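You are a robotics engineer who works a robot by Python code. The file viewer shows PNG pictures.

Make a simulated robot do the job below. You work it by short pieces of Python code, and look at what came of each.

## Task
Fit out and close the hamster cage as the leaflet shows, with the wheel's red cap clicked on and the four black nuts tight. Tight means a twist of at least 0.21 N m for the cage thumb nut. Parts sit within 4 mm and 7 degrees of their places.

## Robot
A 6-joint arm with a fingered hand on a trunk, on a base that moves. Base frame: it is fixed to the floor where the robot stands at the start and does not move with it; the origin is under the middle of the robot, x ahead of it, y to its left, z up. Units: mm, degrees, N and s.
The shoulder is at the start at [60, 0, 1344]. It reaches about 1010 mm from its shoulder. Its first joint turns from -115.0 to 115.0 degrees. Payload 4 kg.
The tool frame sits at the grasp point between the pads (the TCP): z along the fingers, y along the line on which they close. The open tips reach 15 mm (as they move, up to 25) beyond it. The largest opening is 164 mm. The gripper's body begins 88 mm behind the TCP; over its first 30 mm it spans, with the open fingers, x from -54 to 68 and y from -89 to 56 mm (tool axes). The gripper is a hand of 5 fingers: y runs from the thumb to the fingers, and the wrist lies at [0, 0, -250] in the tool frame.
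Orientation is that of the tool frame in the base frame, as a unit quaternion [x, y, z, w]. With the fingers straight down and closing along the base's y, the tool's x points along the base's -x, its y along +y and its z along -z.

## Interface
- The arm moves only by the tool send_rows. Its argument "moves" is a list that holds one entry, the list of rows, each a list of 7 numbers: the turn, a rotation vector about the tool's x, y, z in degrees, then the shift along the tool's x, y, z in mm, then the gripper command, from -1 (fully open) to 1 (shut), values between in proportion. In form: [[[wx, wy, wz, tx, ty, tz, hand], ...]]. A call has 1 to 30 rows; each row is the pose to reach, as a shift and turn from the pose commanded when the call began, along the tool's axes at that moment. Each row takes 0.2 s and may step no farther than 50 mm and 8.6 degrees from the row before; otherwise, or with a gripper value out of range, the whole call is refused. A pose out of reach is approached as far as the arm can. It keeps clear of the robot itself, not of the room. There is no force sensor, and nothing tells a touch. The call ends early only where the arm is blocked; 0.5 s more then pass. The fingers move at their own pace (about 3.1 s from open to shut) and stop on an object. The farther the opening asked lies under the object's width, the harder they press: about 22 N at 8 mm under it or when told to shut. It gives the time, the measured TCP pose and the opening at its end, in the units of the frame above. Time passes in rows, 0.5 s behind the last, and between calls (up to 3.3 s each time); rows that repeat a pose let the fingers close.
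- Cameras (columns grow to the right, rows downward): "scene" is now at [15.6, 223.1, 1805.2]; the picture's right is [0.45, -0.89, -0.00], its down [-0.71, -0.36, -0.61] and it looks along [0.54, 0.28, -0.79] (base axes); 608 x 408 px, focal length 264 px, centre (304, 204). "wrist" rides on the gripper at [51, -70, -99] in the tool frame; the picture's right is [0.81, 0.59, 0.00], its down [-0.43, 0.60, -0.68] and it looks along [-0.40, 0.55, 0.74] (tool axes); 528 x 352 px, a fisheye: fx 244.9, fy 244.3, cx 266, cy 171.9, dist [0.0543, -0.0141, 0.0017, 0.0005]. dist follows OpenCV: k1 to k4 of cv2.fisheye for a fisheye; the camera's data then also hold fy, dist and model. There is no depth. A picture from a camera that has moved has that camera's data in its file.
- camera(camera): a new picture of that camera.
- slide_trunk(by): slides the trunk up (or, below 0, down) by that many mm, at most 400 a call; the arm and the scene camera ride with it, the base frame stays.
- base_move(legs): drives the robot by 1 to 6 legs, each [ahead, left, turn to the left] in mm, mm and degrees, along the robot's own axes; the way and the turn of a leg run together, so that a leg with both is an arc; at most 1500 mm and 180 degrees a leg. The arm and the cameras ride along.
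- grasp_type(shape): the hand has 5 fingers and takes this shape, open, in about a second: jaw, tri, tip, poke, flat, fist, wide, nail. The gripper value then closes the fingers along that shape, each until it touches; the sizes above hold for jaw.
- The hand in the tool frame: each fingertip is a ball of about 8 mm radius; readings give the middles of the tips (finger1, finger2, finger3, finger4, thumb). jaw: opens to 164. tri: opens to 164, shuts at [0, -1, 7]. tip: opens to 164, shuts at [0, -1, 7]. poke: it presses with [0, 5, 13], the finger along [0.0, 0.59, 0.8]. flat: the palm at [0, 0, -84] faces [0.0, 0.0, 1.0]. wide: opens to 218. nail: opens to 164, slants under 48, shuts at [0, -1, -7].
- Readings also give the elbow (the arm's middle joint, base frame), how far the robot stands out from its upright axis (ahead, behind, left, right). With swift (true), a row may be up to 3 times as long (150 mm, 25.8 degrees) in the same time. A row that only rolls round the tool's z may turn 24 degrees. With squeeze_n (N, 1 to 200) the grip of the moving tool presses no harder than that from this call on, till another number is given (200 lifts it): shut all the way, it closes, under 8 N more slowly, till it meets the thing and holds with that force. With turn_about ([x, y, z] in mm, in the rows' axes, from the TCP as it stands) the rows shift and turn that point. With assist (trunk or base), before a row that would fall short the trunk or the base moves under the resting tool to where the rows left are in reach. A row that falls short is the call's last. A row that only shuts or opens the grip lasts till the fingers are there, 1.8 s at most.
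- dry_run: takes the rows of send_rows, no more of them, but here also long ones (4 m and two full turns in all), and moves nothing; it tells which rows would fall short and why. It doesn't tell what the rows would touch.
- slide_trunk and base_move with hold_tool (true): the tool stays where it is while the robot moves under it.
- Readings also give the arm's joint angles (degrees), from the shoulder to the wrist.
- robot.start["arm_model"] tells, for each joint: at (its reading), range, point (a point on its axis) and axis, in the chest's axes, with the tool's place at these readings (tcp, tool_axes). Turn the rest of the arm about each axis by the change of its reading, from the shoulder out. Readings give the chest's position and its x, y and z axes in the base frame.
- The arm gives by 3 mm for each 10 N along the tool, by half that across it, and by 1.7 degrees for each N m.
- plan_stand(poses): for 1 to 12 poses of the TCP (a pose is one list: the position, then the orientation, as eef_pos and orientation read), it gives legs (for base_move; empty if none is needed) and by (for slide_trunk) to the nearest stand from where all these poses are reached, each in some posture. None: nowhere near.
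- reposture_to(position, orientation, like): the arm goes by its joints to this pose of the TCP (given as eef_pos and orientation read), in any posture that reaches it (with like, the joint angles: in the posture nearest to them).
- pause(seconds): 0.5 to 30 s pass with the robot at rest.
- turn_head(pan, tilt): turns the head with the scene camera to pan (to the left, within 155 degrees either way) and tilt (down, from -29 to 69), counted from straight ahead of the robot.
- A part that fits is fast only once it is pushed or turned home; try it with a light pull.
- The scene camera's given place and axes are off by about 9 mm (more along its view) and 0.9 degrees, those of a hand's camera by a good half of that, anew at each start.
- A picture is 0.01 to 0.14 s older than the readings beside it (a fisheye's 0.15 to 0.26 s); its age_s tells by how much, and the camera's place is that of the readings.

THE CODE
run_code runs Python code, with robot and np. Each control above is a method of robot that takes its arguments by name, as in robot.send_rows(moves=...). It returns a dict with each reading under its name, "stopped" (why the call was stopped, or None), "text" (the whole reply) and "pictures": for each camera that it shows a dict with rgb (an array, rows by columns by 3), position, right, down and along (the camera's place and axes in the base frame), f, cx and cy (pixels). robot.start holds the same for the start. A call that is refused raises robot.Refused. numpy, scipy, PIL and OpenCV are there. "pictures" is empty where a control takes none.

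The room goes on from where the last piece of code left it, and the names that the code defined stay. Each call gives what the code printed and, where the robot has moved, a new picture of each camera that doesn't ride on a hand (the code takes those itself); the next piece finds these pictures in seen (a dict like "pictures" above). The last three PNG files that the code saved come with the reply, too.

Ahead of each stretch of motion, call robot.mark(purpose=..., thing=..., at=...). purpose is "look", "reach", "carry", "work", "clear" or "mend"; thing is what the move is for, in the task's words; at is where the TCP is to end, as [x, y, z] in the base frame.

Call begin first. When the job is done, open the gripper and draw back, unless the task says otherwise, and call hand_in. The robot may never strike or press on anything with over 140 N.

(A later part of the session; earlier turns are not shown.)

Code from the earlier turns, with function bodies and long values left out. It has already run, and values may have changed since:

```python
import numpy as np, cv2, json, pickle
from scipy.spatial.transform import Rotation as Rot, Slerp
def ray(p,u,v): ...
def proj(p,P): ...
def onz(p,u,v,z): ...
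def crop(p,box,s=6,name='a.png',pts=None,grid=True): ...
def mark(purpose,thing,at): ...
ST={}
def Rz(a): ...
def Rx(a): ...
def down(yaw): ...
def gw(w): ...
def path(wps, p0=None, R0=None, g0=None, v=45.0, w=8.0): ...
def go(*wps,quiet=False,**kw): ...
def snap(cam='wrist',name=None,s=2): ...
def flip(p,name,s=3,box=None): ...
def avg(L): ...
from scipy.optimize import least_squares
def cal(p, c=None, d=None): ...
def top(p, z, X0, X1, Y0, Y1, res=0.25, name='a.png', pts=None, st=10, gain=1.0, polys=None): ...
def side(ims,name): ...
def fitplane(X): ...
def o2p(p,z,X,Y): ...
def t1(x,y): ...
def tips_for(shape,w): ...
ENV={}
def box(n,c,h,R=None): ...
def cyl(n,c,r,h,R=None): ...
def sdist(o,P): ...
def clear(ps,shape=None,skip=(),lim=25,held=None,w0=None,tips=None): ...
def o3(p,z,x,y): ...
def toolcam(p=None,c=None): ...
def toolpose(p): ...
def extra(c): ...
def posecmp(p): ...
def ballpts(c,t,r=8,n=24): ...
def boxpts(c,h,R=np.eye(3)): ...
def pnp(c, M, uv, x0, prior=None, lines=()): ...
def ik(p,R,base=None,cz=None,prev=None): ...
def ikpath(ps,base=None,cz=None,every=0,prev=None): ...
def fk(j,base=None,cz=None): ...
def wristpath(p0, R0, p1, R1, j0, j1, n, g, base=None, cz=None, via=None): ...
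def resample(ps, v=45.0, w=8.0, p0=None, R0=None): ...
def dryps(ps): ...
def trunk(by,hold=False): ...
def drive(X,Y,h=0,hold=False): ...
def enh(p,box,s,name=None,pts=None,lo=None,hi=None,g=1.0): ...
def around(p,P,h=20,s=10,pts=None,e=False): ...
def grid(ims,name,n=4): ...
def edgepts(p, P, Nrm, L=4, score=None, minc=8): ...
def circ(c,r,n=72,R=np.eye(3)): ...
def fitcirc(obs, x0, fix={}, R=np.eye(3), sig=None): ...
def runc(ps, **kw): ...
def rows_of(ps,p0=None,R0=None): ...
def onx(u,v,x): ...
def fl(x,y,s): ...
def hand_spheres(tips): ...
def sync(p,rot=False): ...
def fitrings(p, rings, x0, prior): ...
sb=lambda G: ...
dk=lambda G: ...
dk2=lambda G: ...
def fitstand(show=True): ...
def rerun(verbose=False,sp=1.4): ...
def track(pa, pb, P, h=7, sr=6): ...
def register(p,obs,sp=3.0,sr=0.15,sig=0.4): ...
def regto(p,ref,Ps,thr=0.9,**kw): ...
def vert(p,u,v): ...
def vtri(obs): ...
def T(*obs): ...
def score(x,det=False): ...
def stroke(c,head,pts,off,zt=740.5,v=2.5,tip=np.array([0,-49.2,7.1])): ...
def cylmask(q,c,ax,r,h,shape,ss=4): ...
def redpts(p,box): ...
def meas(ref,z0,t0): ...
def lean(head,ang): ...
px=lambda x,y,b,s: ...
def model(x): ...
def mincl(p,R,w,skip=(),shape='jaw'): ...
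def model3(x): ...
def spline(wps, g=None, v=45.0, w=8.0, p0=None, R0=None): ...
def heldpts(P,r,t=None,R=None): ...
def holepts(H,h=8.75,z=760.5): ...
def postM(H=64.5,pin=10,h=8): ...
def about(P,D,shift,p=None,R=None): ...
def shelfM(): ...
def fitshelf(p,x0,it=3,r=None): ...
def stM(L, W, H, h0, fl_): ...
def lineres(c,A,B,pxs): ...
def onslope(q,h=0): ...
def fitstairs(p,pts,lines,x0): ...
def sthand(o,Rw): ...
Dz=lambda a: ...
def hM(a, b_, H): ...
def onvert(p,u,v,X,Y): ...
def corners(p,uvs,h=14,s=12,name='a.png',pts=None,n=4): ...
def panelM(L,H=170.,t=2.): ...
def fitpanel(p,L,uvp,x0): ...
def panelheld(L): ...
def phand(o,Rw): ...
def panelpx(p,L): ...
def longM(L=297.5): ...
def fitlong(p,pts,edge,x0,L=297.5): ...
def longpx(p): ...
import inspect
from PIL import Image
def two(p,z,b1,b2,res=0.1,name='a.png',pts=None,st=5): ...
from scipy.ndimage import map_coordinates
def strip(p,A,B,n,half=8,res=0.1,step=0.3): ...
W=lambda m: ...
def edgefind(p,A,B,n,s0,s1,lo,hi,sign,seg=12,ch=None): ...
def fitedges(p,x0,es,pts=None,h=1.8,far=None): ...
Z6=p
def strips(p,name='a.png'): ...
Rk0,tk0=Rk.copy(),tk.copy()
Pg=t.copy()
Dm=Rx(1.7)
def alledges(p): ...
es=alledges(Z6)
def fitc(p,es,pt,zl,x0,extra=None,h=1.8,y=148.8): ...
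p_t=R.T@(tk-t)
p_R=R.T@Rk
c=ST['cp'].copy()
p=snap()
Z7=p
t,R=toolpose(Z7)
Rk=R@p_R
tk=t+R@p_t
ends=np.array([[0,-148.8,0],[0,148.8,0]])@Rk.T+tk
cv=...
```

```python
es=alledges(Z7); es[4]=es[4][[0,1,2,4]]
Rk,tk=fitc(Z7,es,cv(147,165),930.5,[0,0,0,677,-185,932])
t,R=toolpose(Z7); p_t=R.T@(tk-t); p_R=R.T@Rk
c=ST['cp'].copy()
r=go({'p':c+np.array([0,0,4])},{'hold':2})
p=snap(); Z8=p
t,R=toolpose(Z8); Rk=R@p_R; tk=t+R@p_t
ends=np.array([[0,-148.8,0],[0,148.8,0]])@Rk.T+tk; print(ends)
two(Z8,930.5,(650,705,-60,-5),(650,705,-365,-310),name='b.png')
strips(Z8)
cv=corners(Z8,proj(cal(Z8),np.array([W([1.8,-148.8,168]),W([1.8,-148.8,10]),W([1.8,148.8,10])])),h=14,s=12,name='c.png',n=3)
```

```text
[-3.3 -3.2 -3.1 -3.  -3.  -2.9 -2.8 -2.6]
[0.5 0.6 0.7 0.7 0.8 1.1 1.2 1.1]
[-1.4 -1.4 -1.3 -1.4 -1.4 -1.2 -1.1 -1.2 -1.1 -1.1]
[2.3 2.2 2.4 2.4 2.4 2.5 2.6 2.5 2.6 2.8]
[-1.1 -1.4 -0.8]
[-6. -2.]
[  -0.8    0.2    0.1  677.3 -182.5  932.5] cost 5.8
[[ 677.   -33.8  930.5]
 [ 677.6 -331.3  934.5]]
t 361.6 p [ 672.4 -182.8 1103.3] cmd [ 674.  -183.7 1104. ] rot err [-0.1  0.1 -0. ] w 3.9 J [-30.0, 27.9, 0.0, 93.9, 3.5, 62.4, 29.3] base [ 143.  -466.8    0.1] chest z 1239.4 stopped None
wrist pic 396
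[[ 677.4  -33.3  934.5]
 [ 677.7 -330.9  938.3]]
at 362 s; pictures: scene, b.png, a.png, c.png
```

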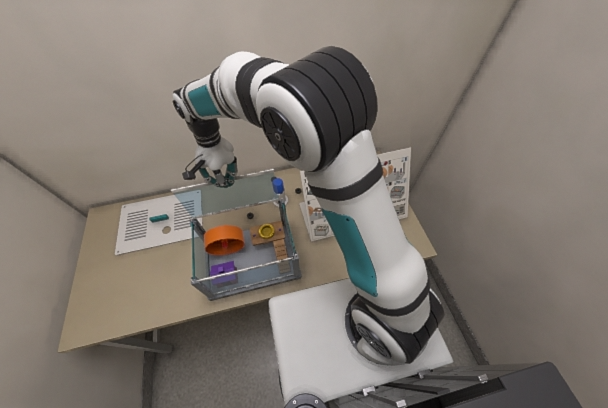

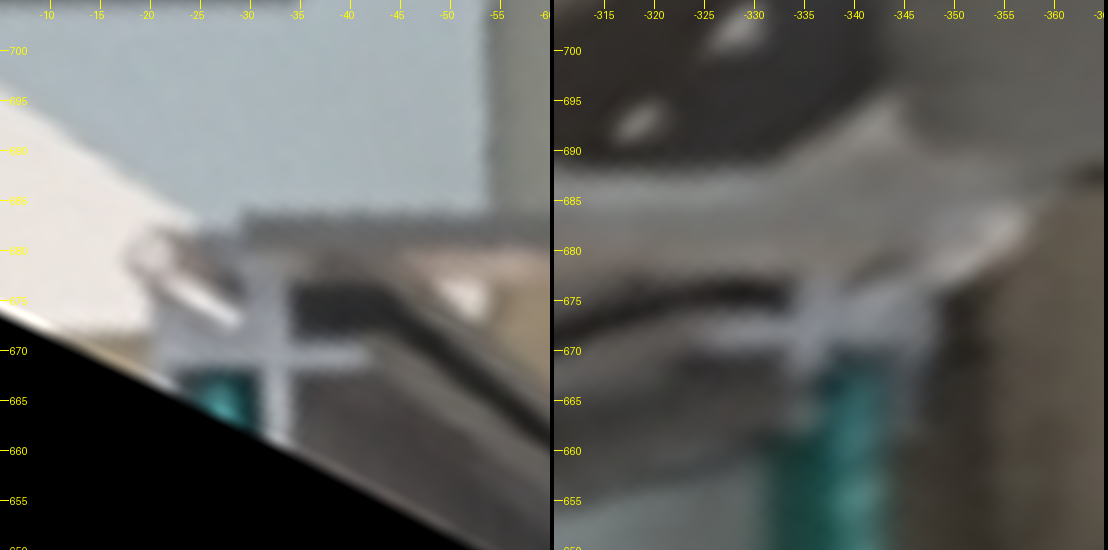

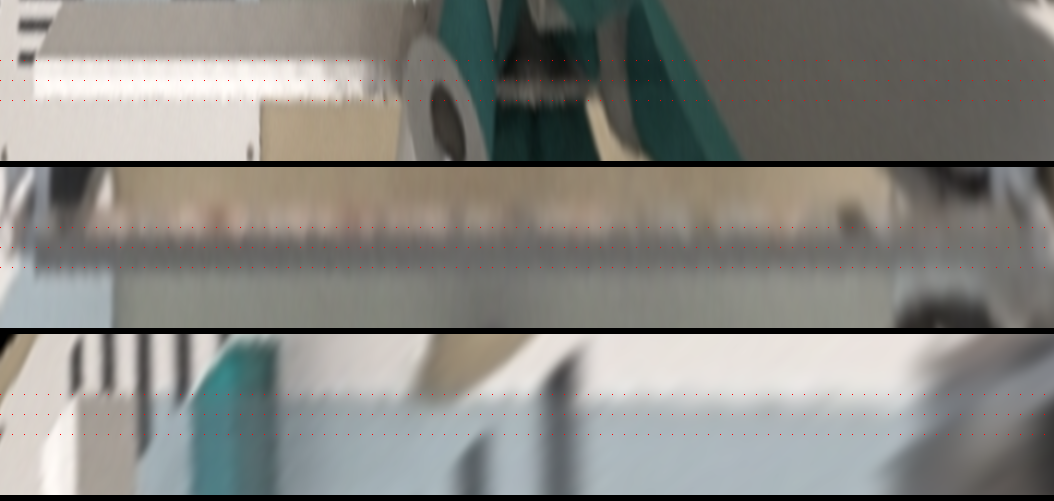

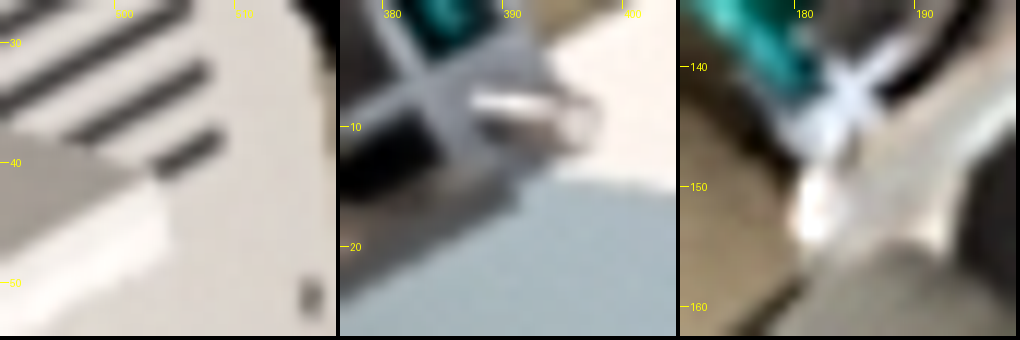

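```python
Pb=tk+(ST['cp']-t)
pp,RR=about(Pb,Rz(0.4)@Rx(-0.9),[-1.3,-1.8,0])
r=go({'p':pp,'R':RR},{'hold':1},{'p':pp+np.array([0,0,-7]),'v':4},{'hold':2})
p=snap(); Z9=p
t,R=toolpose(Z9); Rk=R@p_R; tk=t+R@p_t
ends=np.array([[0,-148.8,0],[0,148.8,0]])@Rk.T+tk; print(ends)
two(Z9,930.5,(650,705,-60,-5),(650,705,-365,-310),name='b.png')
strips(Z9)
```

```text
t 363.3 p [ 670.4 -179.3 1096.7] cmd [ 672.7 -183.  1097. ] rot err [-0.3 -0.   0.1] w 3.9 J [-30.6, 28.5, 0.0, 93.9, 2.4, 62.1, 29.9] base [ 143.1 -466.8    0.1] chest z 1239.4 stopped None
wrist pic 397
[[ 675.9  -35.   924.9]
 [ 678.7 -332.4  934.1]]
at 363 s; pictures: scene, b.png, a.png
```

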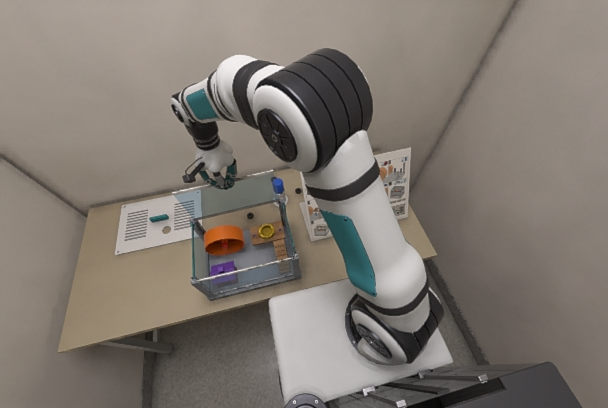

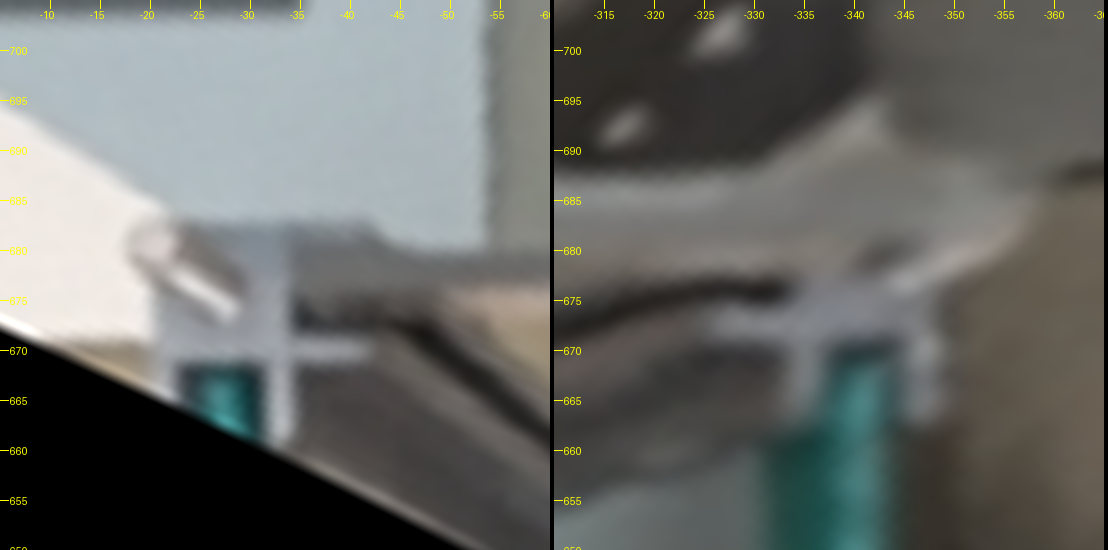

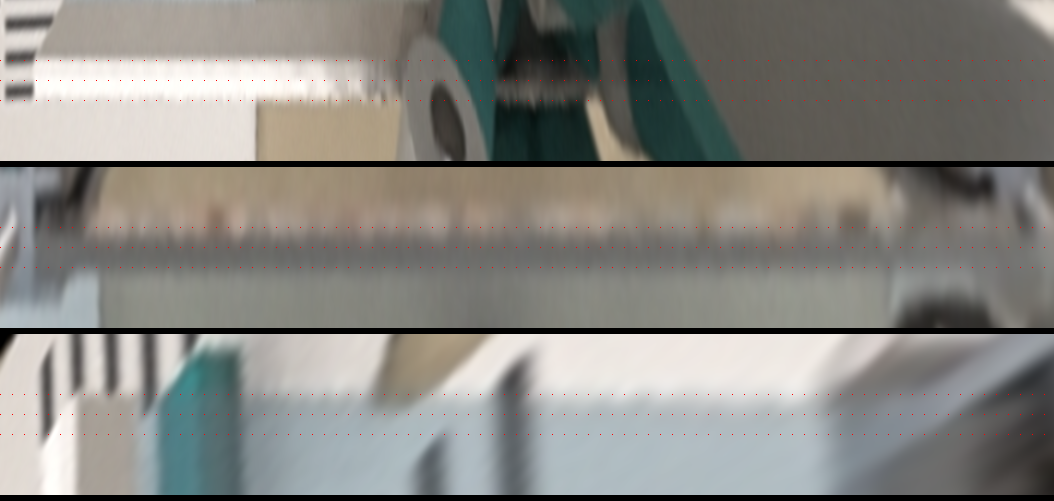

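```python
Pl=ends[0]+(ST['cp']-t)
c0,R0=ST['cp'].copy(),ST['cR'].copy()
p1=c0+np.array([0,1.8,0])
p2,R2=about(Pl,Rx(0.8),[0,1.8,-1]); p3,R3=about(Pl,Rx(1.5),[0,1.6,-4])
r=go({'p':p1},{'p':p2,'R':R2},{'p':p3,'R':R3},{'p':p3+np.array([0,0,-5])},{'hold':2})
p=snap(); Z10=p
t,R=toolpose(Z10); Rk=R@p_R; tk=t+R@p_t
ends=np.array([[0,-148.8,0],[0,148.8,0]])@Rk.T+tk; print(ends)
two(Z10,930.5,(650,705,-60,-5),(650,705,-365,-310),name='b.png')
strips(Z10)
```

```text
t 364.8 p [ 671.8 -182.9 1083. ] cmd [ 672.7 -185.8 1084.1] rot err [-0.1 -0.2  0.1] w 3.9 J [-29.6, 28.7, 0.0, 95.7, 4.1, 59.3, 27.9] base [ 143.1 -466.8    0.1] chest z 1239.4 stopped None
wrist pic 398
[[ 676.4  -33.4  917.8]
 [ 678.9 -331.   918.3]]
at 365 s; pictures: scene, b.png, a.png
```

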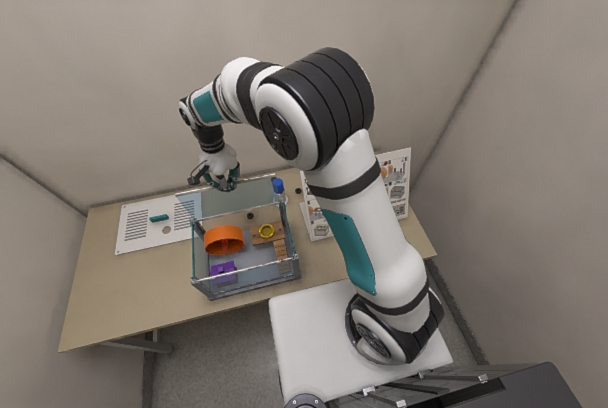

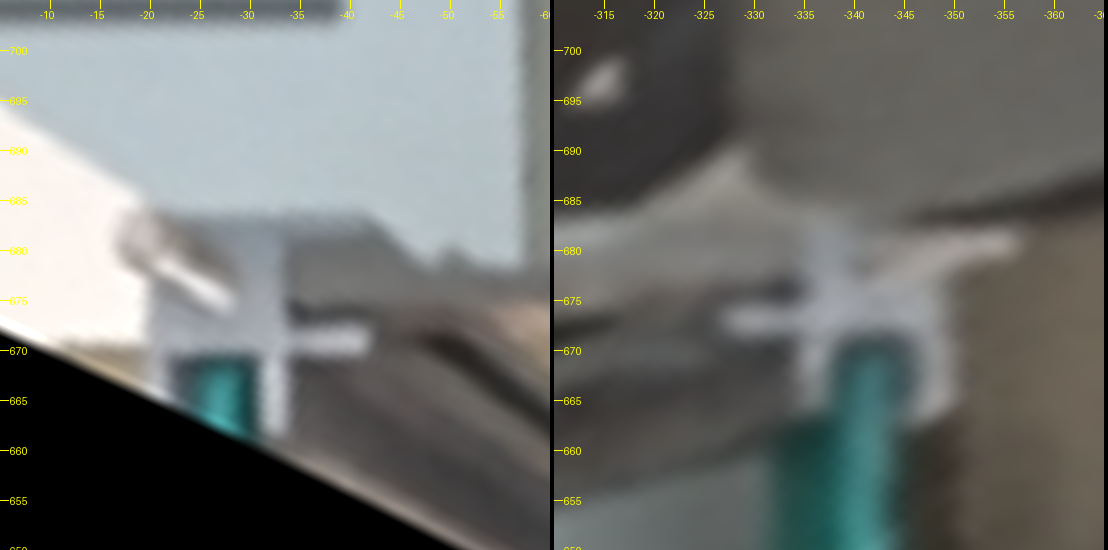

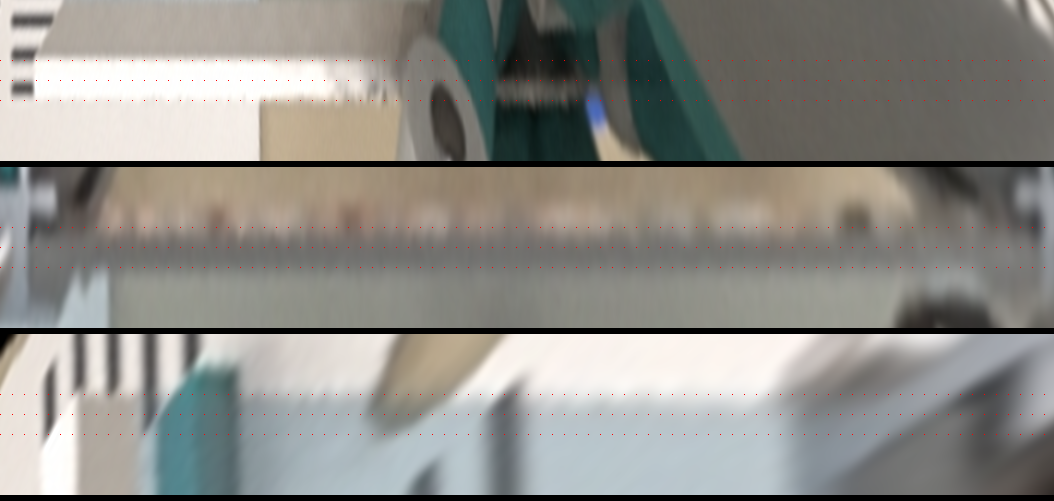

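```python
c=ST['cp'].copy()
r=go({'p':c+np.array([0,-1,-20]),'v':10},{'p':c+np.array([0,-1.2,-140]),'v':24},{'p':c+np.array([0,-1.2,-153]),'v':8},{'hold':1})
p=snap(); Z11=p
t,R=toolpose(Z11); Rk=R@p_R; tk=t+R@p_t
ends=np.array([[0,-148.8,0],[0,148.8,0]])@Rk.T+tk; print(ends)
flip(p,'b.png',2); strips(p)
```

```text
t 367.5 p [ 670.9 -185.5  929.6] cmd [ 672.7 -187.   931.1] rot err [-0.1 -0.2  0.1] w 3.9 J [-29.6, 43.5, 0.0, 97.0, 5.1, 43.3, 26.2] base [ 143.1 -466.8    0.1] chest z 1239.4 stopped None
wrist pic 399
[[ 674.5  -34.1  763.5]
 [ 677.2 -331.7  763.7]]
at 368 s; pictures: scene, b.png, a.png
```

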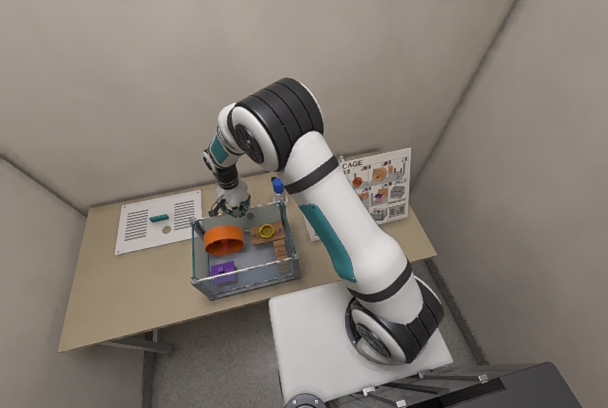

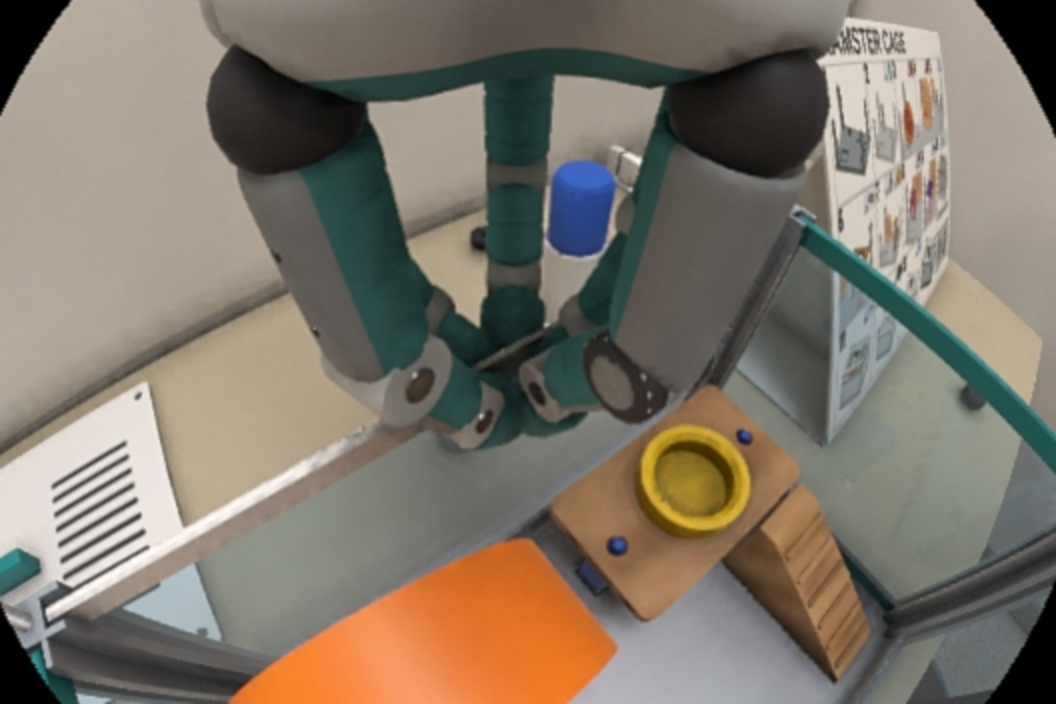

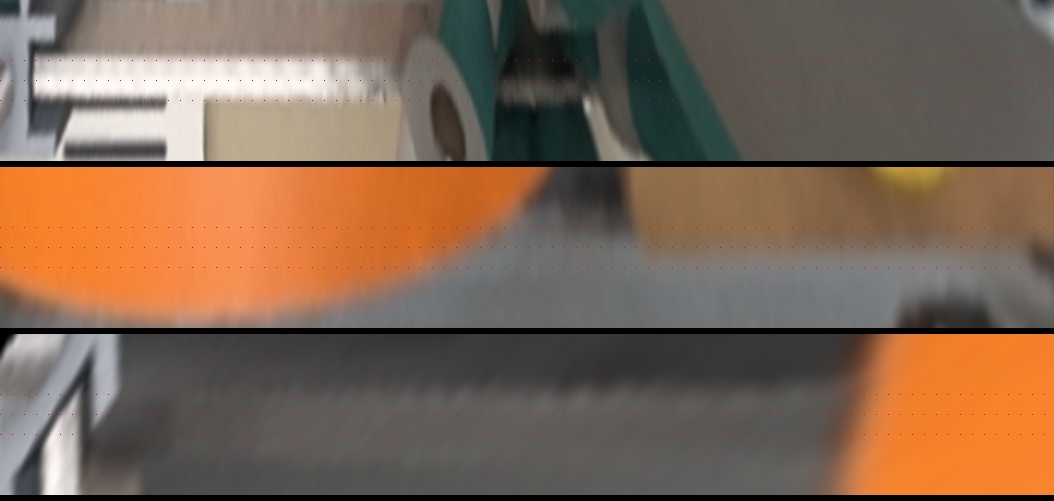

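```python
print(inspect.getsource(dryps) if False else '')
def test_stand(bx,by,cz,P,R):
    # emulate another stand by shifting the target
    d=np.array([143.1-bx,-466.8-by,1239.4-cz])
    ps=[(np.array([600,-400,1150.]),R,ST['g']),(np.array(P,float)+d,R,ST['g'])]
    r=robot.dry_run(moves=[rows_of(ps)]); return r['text'].split('\n')[0][:200]
for (bx,by,cz) in [(143,-170,1239),(165,-170,1239),(143,-185,1300)]:
    print(bx,by,cz)
    for n,P in [('lid',(833,165,765)),('FL',(461.5,-28.5,948)),('FR',(464.5,-342,948)),('A',(493,-618,757)),('D',(836,-430,757))]:
        out=[]
        for yaw in (0,-90,90):
            out.append(test_stand(bx,by,cz,P,down(yaw))[:60])
        print('  ',n,ik(np.array(P,float),down(0),base=(bx,by,0),cz=cz),out)
```

```text
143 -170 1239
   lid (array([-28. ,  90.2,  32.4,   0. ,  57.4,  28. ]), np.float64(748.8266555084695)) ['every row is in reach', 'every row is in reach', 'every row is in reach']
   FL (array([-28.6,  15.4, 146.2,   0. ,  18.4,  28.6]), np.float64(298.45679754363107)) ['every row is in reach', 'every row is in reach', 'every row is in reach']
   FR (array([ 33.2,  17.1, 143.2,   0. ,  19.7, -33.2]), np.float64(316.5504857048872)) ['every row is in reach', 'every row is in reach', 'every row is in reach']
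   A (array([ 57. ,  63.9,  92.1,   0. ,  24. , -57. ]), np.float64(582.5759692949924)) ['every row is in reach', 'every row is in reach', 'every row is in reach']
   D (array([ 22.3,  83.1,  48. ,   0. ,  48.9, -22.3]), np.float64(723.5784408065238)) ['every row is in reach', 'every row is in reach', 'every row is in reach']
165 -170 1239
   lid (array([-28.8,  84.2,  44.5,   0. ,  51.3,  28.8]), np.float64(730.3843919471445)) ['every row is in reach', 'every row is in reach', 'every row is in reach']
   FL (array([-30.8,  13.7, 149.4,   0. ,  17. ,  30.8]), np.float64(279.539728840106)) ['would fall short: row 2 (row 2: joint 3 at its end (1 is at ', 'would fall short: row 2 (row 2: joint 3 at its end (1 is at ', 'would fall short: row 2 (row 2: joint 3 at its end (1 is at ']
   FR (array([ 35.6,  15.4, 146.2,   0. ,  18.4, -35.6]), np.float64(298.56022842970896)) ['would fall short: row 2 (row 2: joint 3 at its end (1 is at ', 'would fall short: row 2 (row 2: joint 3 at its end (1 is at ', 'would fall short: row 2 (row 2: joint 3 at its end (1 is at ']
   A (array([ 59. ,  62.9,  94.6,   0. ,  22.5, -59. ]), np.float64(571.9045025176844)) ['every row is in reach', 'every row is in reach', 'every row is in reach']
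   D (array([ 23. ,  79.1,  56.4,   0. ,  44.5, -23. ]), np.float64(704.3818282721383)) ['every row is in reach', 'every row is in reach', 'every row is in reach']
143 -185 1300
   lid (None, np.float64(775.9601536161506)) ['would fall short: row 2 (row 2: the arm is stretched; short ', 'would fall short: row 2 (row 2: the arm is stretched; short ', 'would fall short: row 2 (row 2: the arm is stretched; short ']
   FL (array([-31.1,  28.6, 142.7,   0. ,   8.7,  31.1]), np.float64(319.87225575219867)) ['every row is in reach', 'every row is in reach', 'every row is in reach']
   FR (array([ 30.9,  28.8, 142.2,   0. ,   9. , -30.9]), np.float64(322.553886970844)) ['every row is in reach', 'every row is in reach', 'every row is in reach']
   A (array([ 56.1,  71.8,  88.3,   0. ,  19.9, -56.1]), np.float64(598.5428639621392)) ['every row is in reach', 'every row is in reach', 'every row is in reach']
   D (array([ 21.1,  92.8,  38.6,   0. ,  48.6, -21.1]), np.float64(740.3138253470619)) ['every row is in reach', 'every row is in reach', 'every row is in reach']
at 368 s; pictures: scene
```

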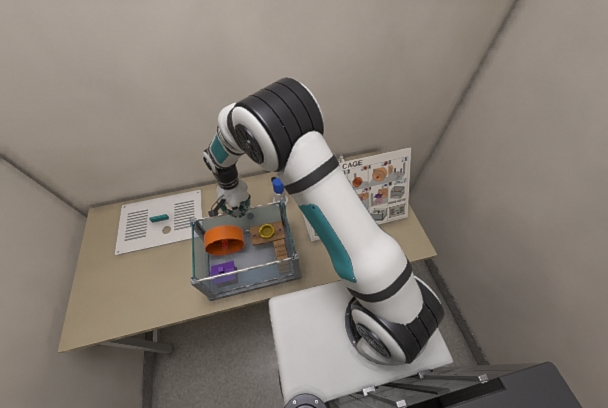

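```python
c=ST['cp'].copy()
r=go({'p':c+np.array([0,0,-2.5])},quiet=True)
mark('clear','long panel',[672,-187,1000])
c=ST['cp'].copy()
r=go({'p':c+np.array([-1,0,0]),'g':gw(44)},{'p':c+np.array([-2,0,0])},{'hold':1},{'p':c+np.array([-2,0,24]),'v':12},{'p':c+np.array([0,0,70]),'R':down(0.5),'g':gw(85),'v':30},{'hold':1})
p=snap(); Z12=p; flip(p,'a.png',2)
top(Z12,928.5,640,720,-370,0,res=0.35,name='b.png',st=20)
```

```text
t 370.9 p [ 672.1 -186.8  999.8] cmd [ 672.7 -187.   998.6] rot err [-0.   0.1 -0.2] w 84.4 J [-30.9, 34.2, 0.0, 100.9, 0.1, 44.9, 30.5] base [ 143.1 -466.8    0.1] chest z 1239.5 stopped None
wrist pic 400
at 371 s; pictures: scene, a.png, b.png
```

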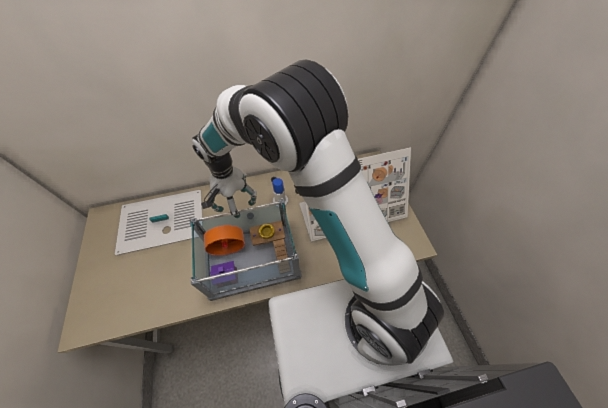

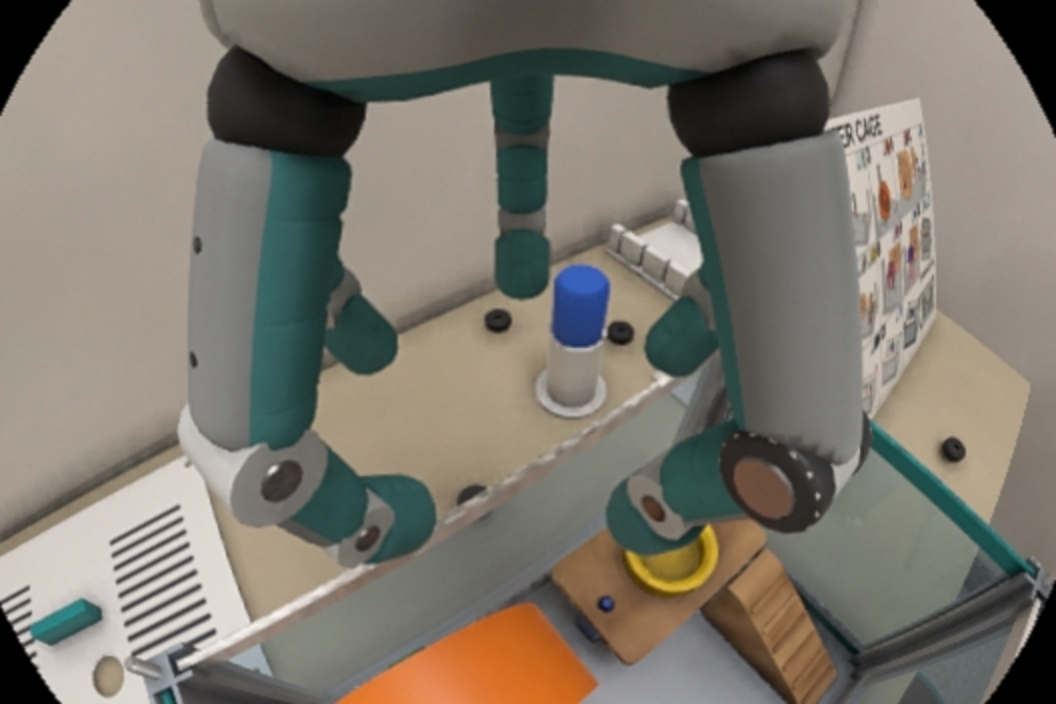

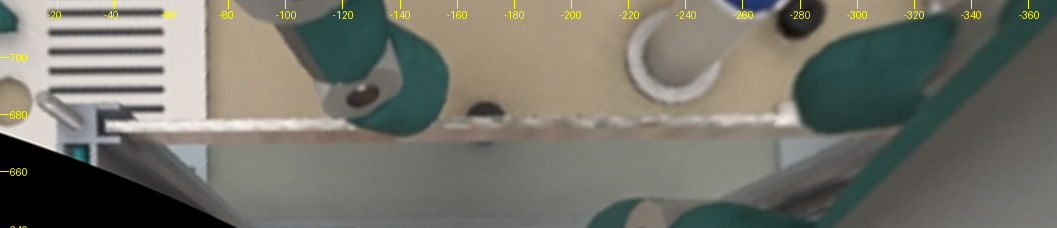

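```python
ENV.pop('L1',None)
box('panB',[677,-184,844.5],[2,149,84])
mark('reach','lid',[833,165,762])
r=drive(143,-120)
print(ST['cp'],ST['p'])
p=snap(); Z13=p; flip(p,'a.png',2)
top(Z13,744.8,690,980,-30,360,res=0.4,name='b.png',st=20)
```

```text
t 373.7 p [672.9 157.1 998.2] cmd [672.9 157.1 998.2] rot err [0. 0. 0.] w 84.4 J [-30.9, 34.2, 0.0, 100.9, 0.1, 44.9, 30.6] base [ 145.3 -121.2   -0.2] chest z 1238.3 stopped None
[672.9 157.1 998.2] [672.9 157.1 998.2]
wrist pic 401
at 374 s; pictures: scene, a.png, b.png
```

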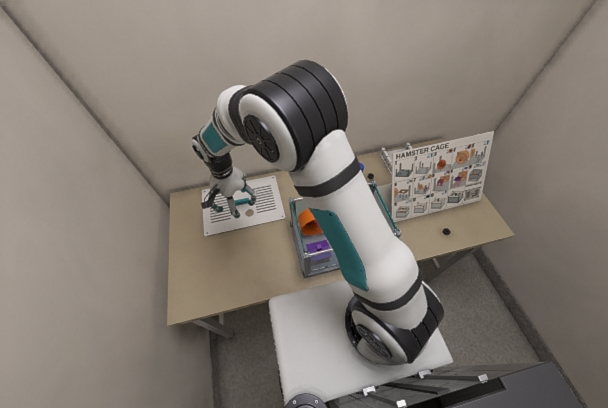

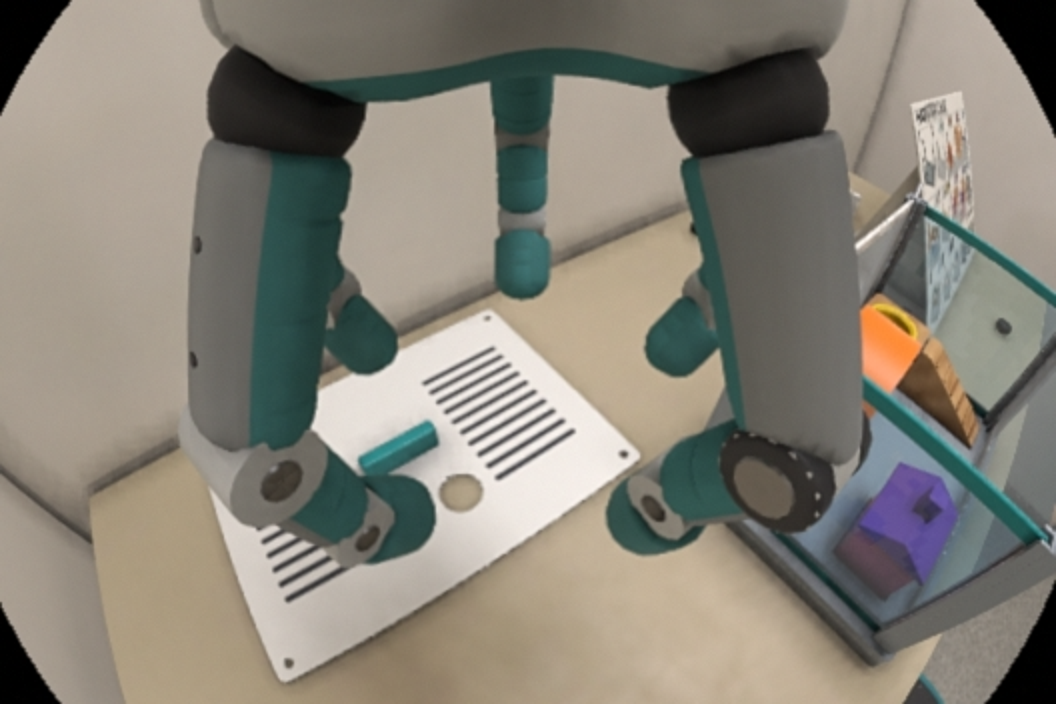

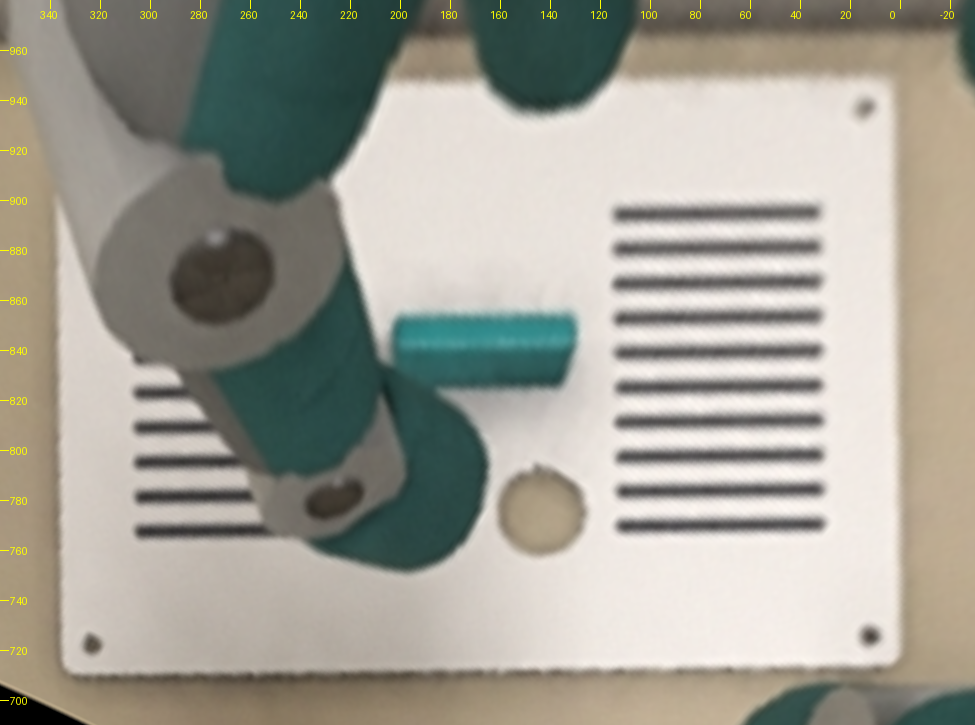

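```python
print(ST['cp'],ST['r']['time'] if 'time' in ST['r'] else '')
ps=spline([([790,166,915],down(0.6),gw(100)),([828,168,840],None),([830,168,815],None)],v=45)
ps+=path([{'p':[830,168,806],'v':9},{'hold':1}],p0=ps[-1][0],R0=ps[-1][1],g0=gw(100))
print(clear(ps,skip=('lid','handle'),w0=85)); ikpath(ps)
r=runc(ps)
p=snap(); Z14=p; flip(p,'a.png',2)
top(Z14,744.8,700,960,-10,345,res=0.35,name='b.png',st=20)
```

```text
[672.9 157.1 998.2] 373.7
rows 9 clear: []
{}
margin [ 82.8  58.9  50.7 164.   29.6 143.2] max step [1.4 7.4 8.4 0.  1.4 1.5] last [-25.   76.7  52.7   0.   50.6  24.2]
t 375.6 p [830.1 168.1 806.3] cmd [830. 168. 806.] rot err [0.1 0.1 0.1] w 98.9 J [-25.1, 75.6, 0.0, 54.3, 0.2, 49.9, 24.1] base [ 145.3 -121.2   -0.2] chest z 1239.7 stopped None
wrist pic 402
at 376 s; pictures: scene, a.png, b.png
```

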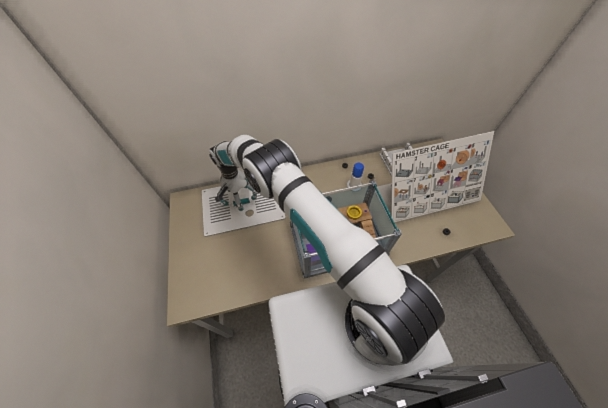

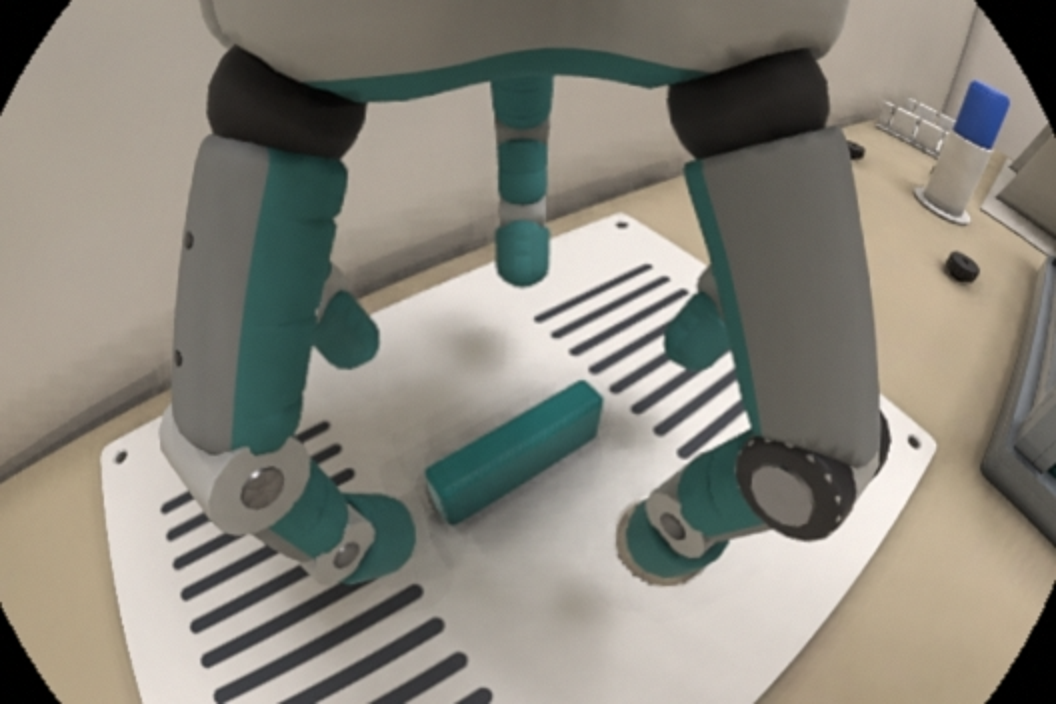

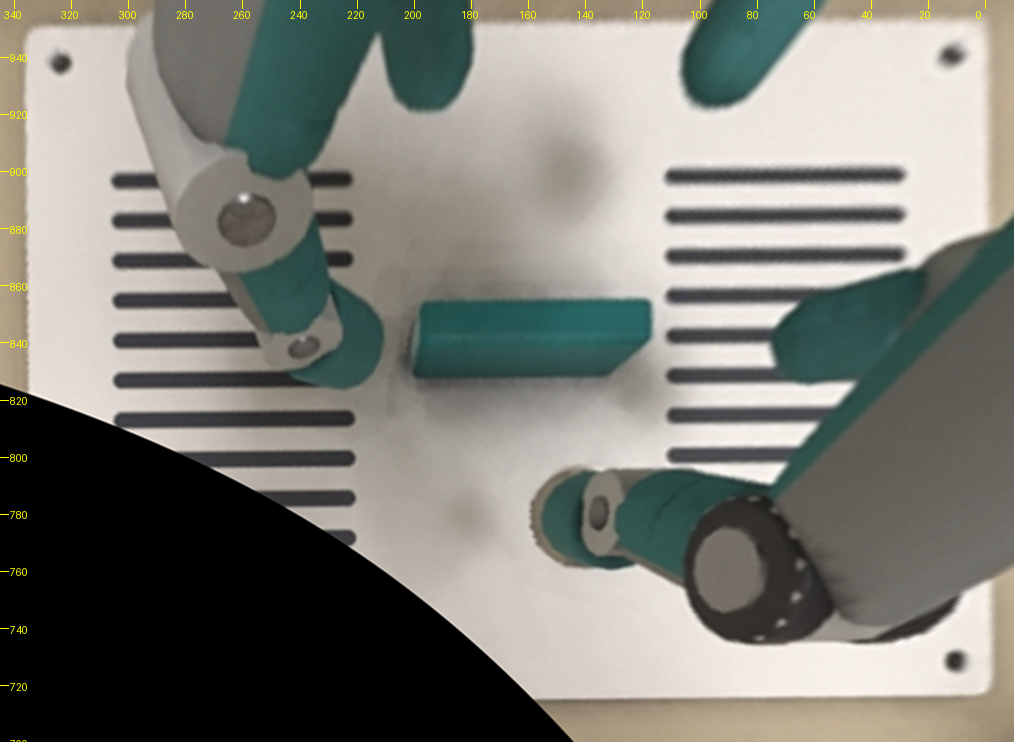

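```python
mark('reach','lid',[833.7,166.5,762.5])
r=go({'p':[833.7,166.5,775],'R':down(0.4),'g':gw(92),'v':20},{'p':[833.7,166.5,762.5],'v':8},{'g':1.0},{'hold':4},squeeze_n=20)
print(ST['r']['fingertips'])
p=snap(); Z15=p; flip(p,'a.png',2)
```

```text
t 381.8 p [834.9 167.8 763.9] cmd [833.7 166.5 762.5] rot err [ 0.3 -0.1  0.4] w 26.3 J [-24.7, 82.5, 0.0, 47.5, 0.3, 49.6, 23.7] base [ 145.3 -121.2   -0.2] chest z 1239.6 stopped None
[[25.4, -11.7, 3.4], [5.8, 12.0, 6.6], [-6.0, 10.9, 6.8], [-36.3, -12.7, 5.1], [-0.8, -13.1, 5.2]]
wrist pic 403
at 382 s; pictures: scene, a.png
```

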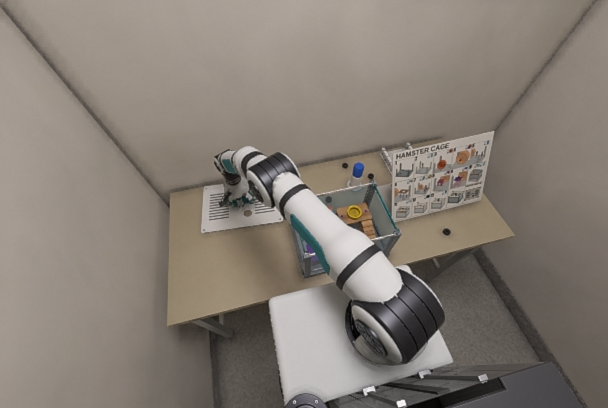

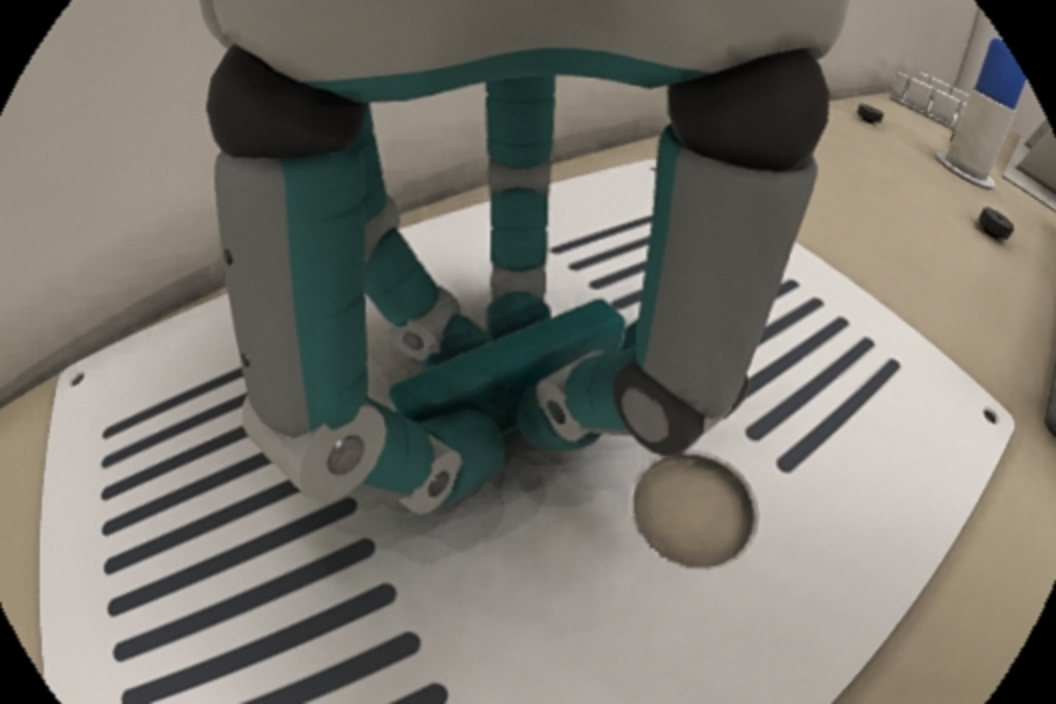

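```python
top(Z15,744.3,700,970,-20,355,res=0.37,name='b.png',st=20)
mark('carry','lid',[570,-184,950])
c=ST['cp'].copy()
r=go({'p':c+np.array([0,0,16]),'v':8},{'p':c+np.array([-6,6,60]),'v':22},{'hold':2})
print(ST['r']['fingertips'])
p=snap(); Z16=p; flip(p,'a.png',2)
```

```text
t 384.7 p [827.1 173.5 824.1] cmd [827.7 172.5 822.5] rot err [0.1 0.  0.2] w 26.3 J [-25.4, 73.1, 0.0, 56.6, 0.2, 50.1, 24.5] base [ 145.3 -121.2   -0.2] chest z 1239.6 stopped None
[[25.9, -10.2, 3.6], [5.8, 12.0, 6.6], [-7.3, 9.7, 6.6], [-36.0, -9.6, 3.7], [-0.8, -13.1, 5.2]]
wrist pic 404
at 385 s; pictures: scene, b.png, a.png
```

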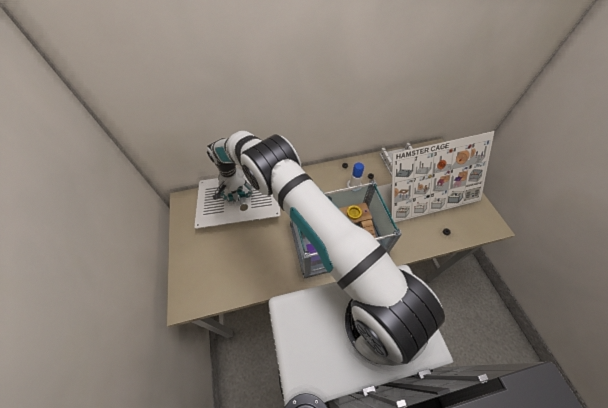

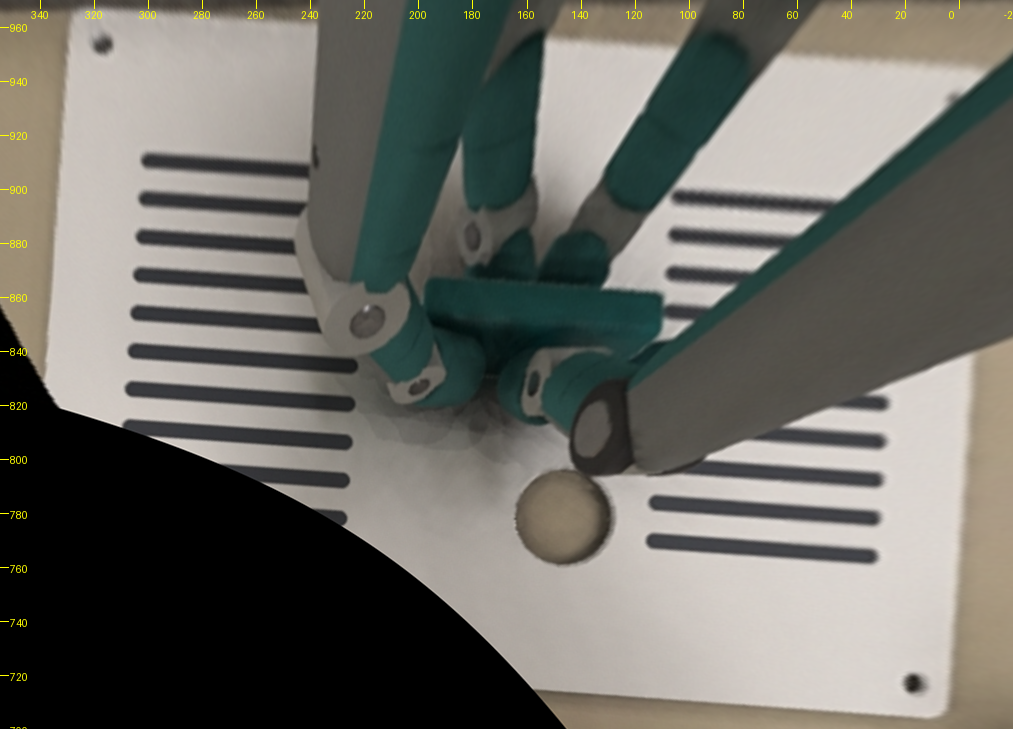

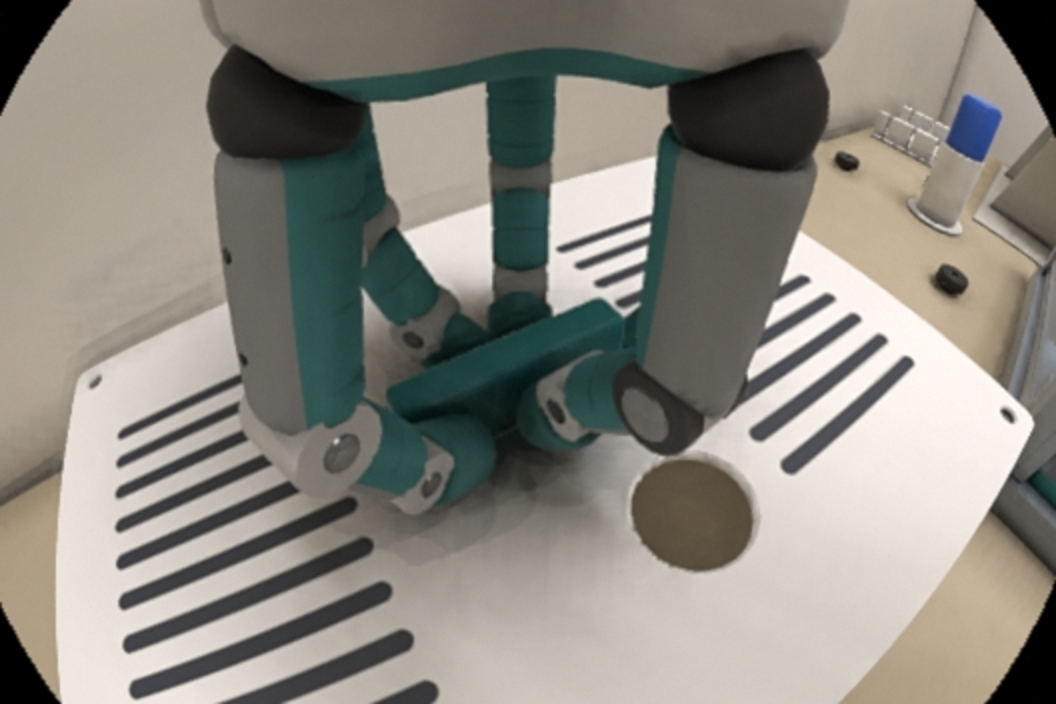

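```python
ZL=745.6
def holec(p,uv0,h=5):
    # centre of a dark blob on the white lid
    u,v=int(round(uv0[0])),int(round(uv0[1])); g=p['rgb'][v-h:v+h+1,u-h:u+h+1].astype(float).mean(-1)
    w=np.clip(np.percentile(g,70)-12-g,0,40); yy,xx=np.mgrid[-h:h+1,-h:h+1]
    return np.array([u+(w*xx).sum()/w.sum(),v+(w*yy).sum()/w.sum()])
hBL=holec(Z15,fl(78,378,2)); hFR=holec(Z15,fl(990,415,2))
A=onz(Z15,*hBL,ZL); B=onz(Z15,*hFR,ZL); print(A,B,np.linalg.norm(A-B))
# lid frame from slot direction
lc=(A+B)/2; lyaw=np.degrees(np.arctan2((A-B)[1],(A-B)[0]))-np.degrees(np.arctan2(312,212)); print(lc,lyaw)
LR0=Rz(lyaw)
def lidrect(p,Rk,tk,res=0.35,name='a.png',X=(-130,130),Y=(-180,180),pts=None):
    xs=np.arange(X[1],X[0],-res); ys=np.arange(Y[1],Y[0],-res)
    P=np.stack(np.broadcast_arrays(xs[:,None],ys[None,:],0*xs[:,None]),-1).reshape(-1,3)@Rk.T+tk
    uv=proj(cal(p),P).reshape(len(xs),len(ys),2)
    im=np.stack([map_coordinates(p['rgb'][...,k].astype(float),[uv[...,1],uv[...,0]],order=3,mode='constant') for k in range(3)],-1)
    im=Image.fromarray(np.clip(im,0,255).astype(np.uint8))
    from PIL import ImageDraw
    d=ImageDraw.Draw(im)
    st=20 if res>0.15 else 5
    for x in range(-400,400,st):
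        if X[0]<x<X[1]: d.text((2,(X[1]-x)/res-5),str(x),fill=(255,255,0)); d.line([(22,(X[1]-x)/res),(30,(X[1]-x)/res)],fill=(255,255,0))
        if Y[0]<x<Y[1]: d.text(((Y[1]-x)/res-5,8),str(x),fill=(255,255,0)); d.line([((Y[1]-x)/res,0),((Y[1]-x)/res,7)],fill=(255,255,0))
    if pts is not None:
        for q in pts:
            a,b=(Y[1]-q[1])/res,(X[1]-q[0])/res; d.ellipse([a-1,b-1,a+1,b+1],fill=(255,0,0))
    if name: im.save(name)
    return im
lidrect(Z15,LR0,lc)
```

```text
[950.5 310.1 745.6] [721.9  22.3 745.6] 367.5385390178889
[836.2 166.2 745.6] -4.263520699432064
at 385 s; pictures: a.png
```

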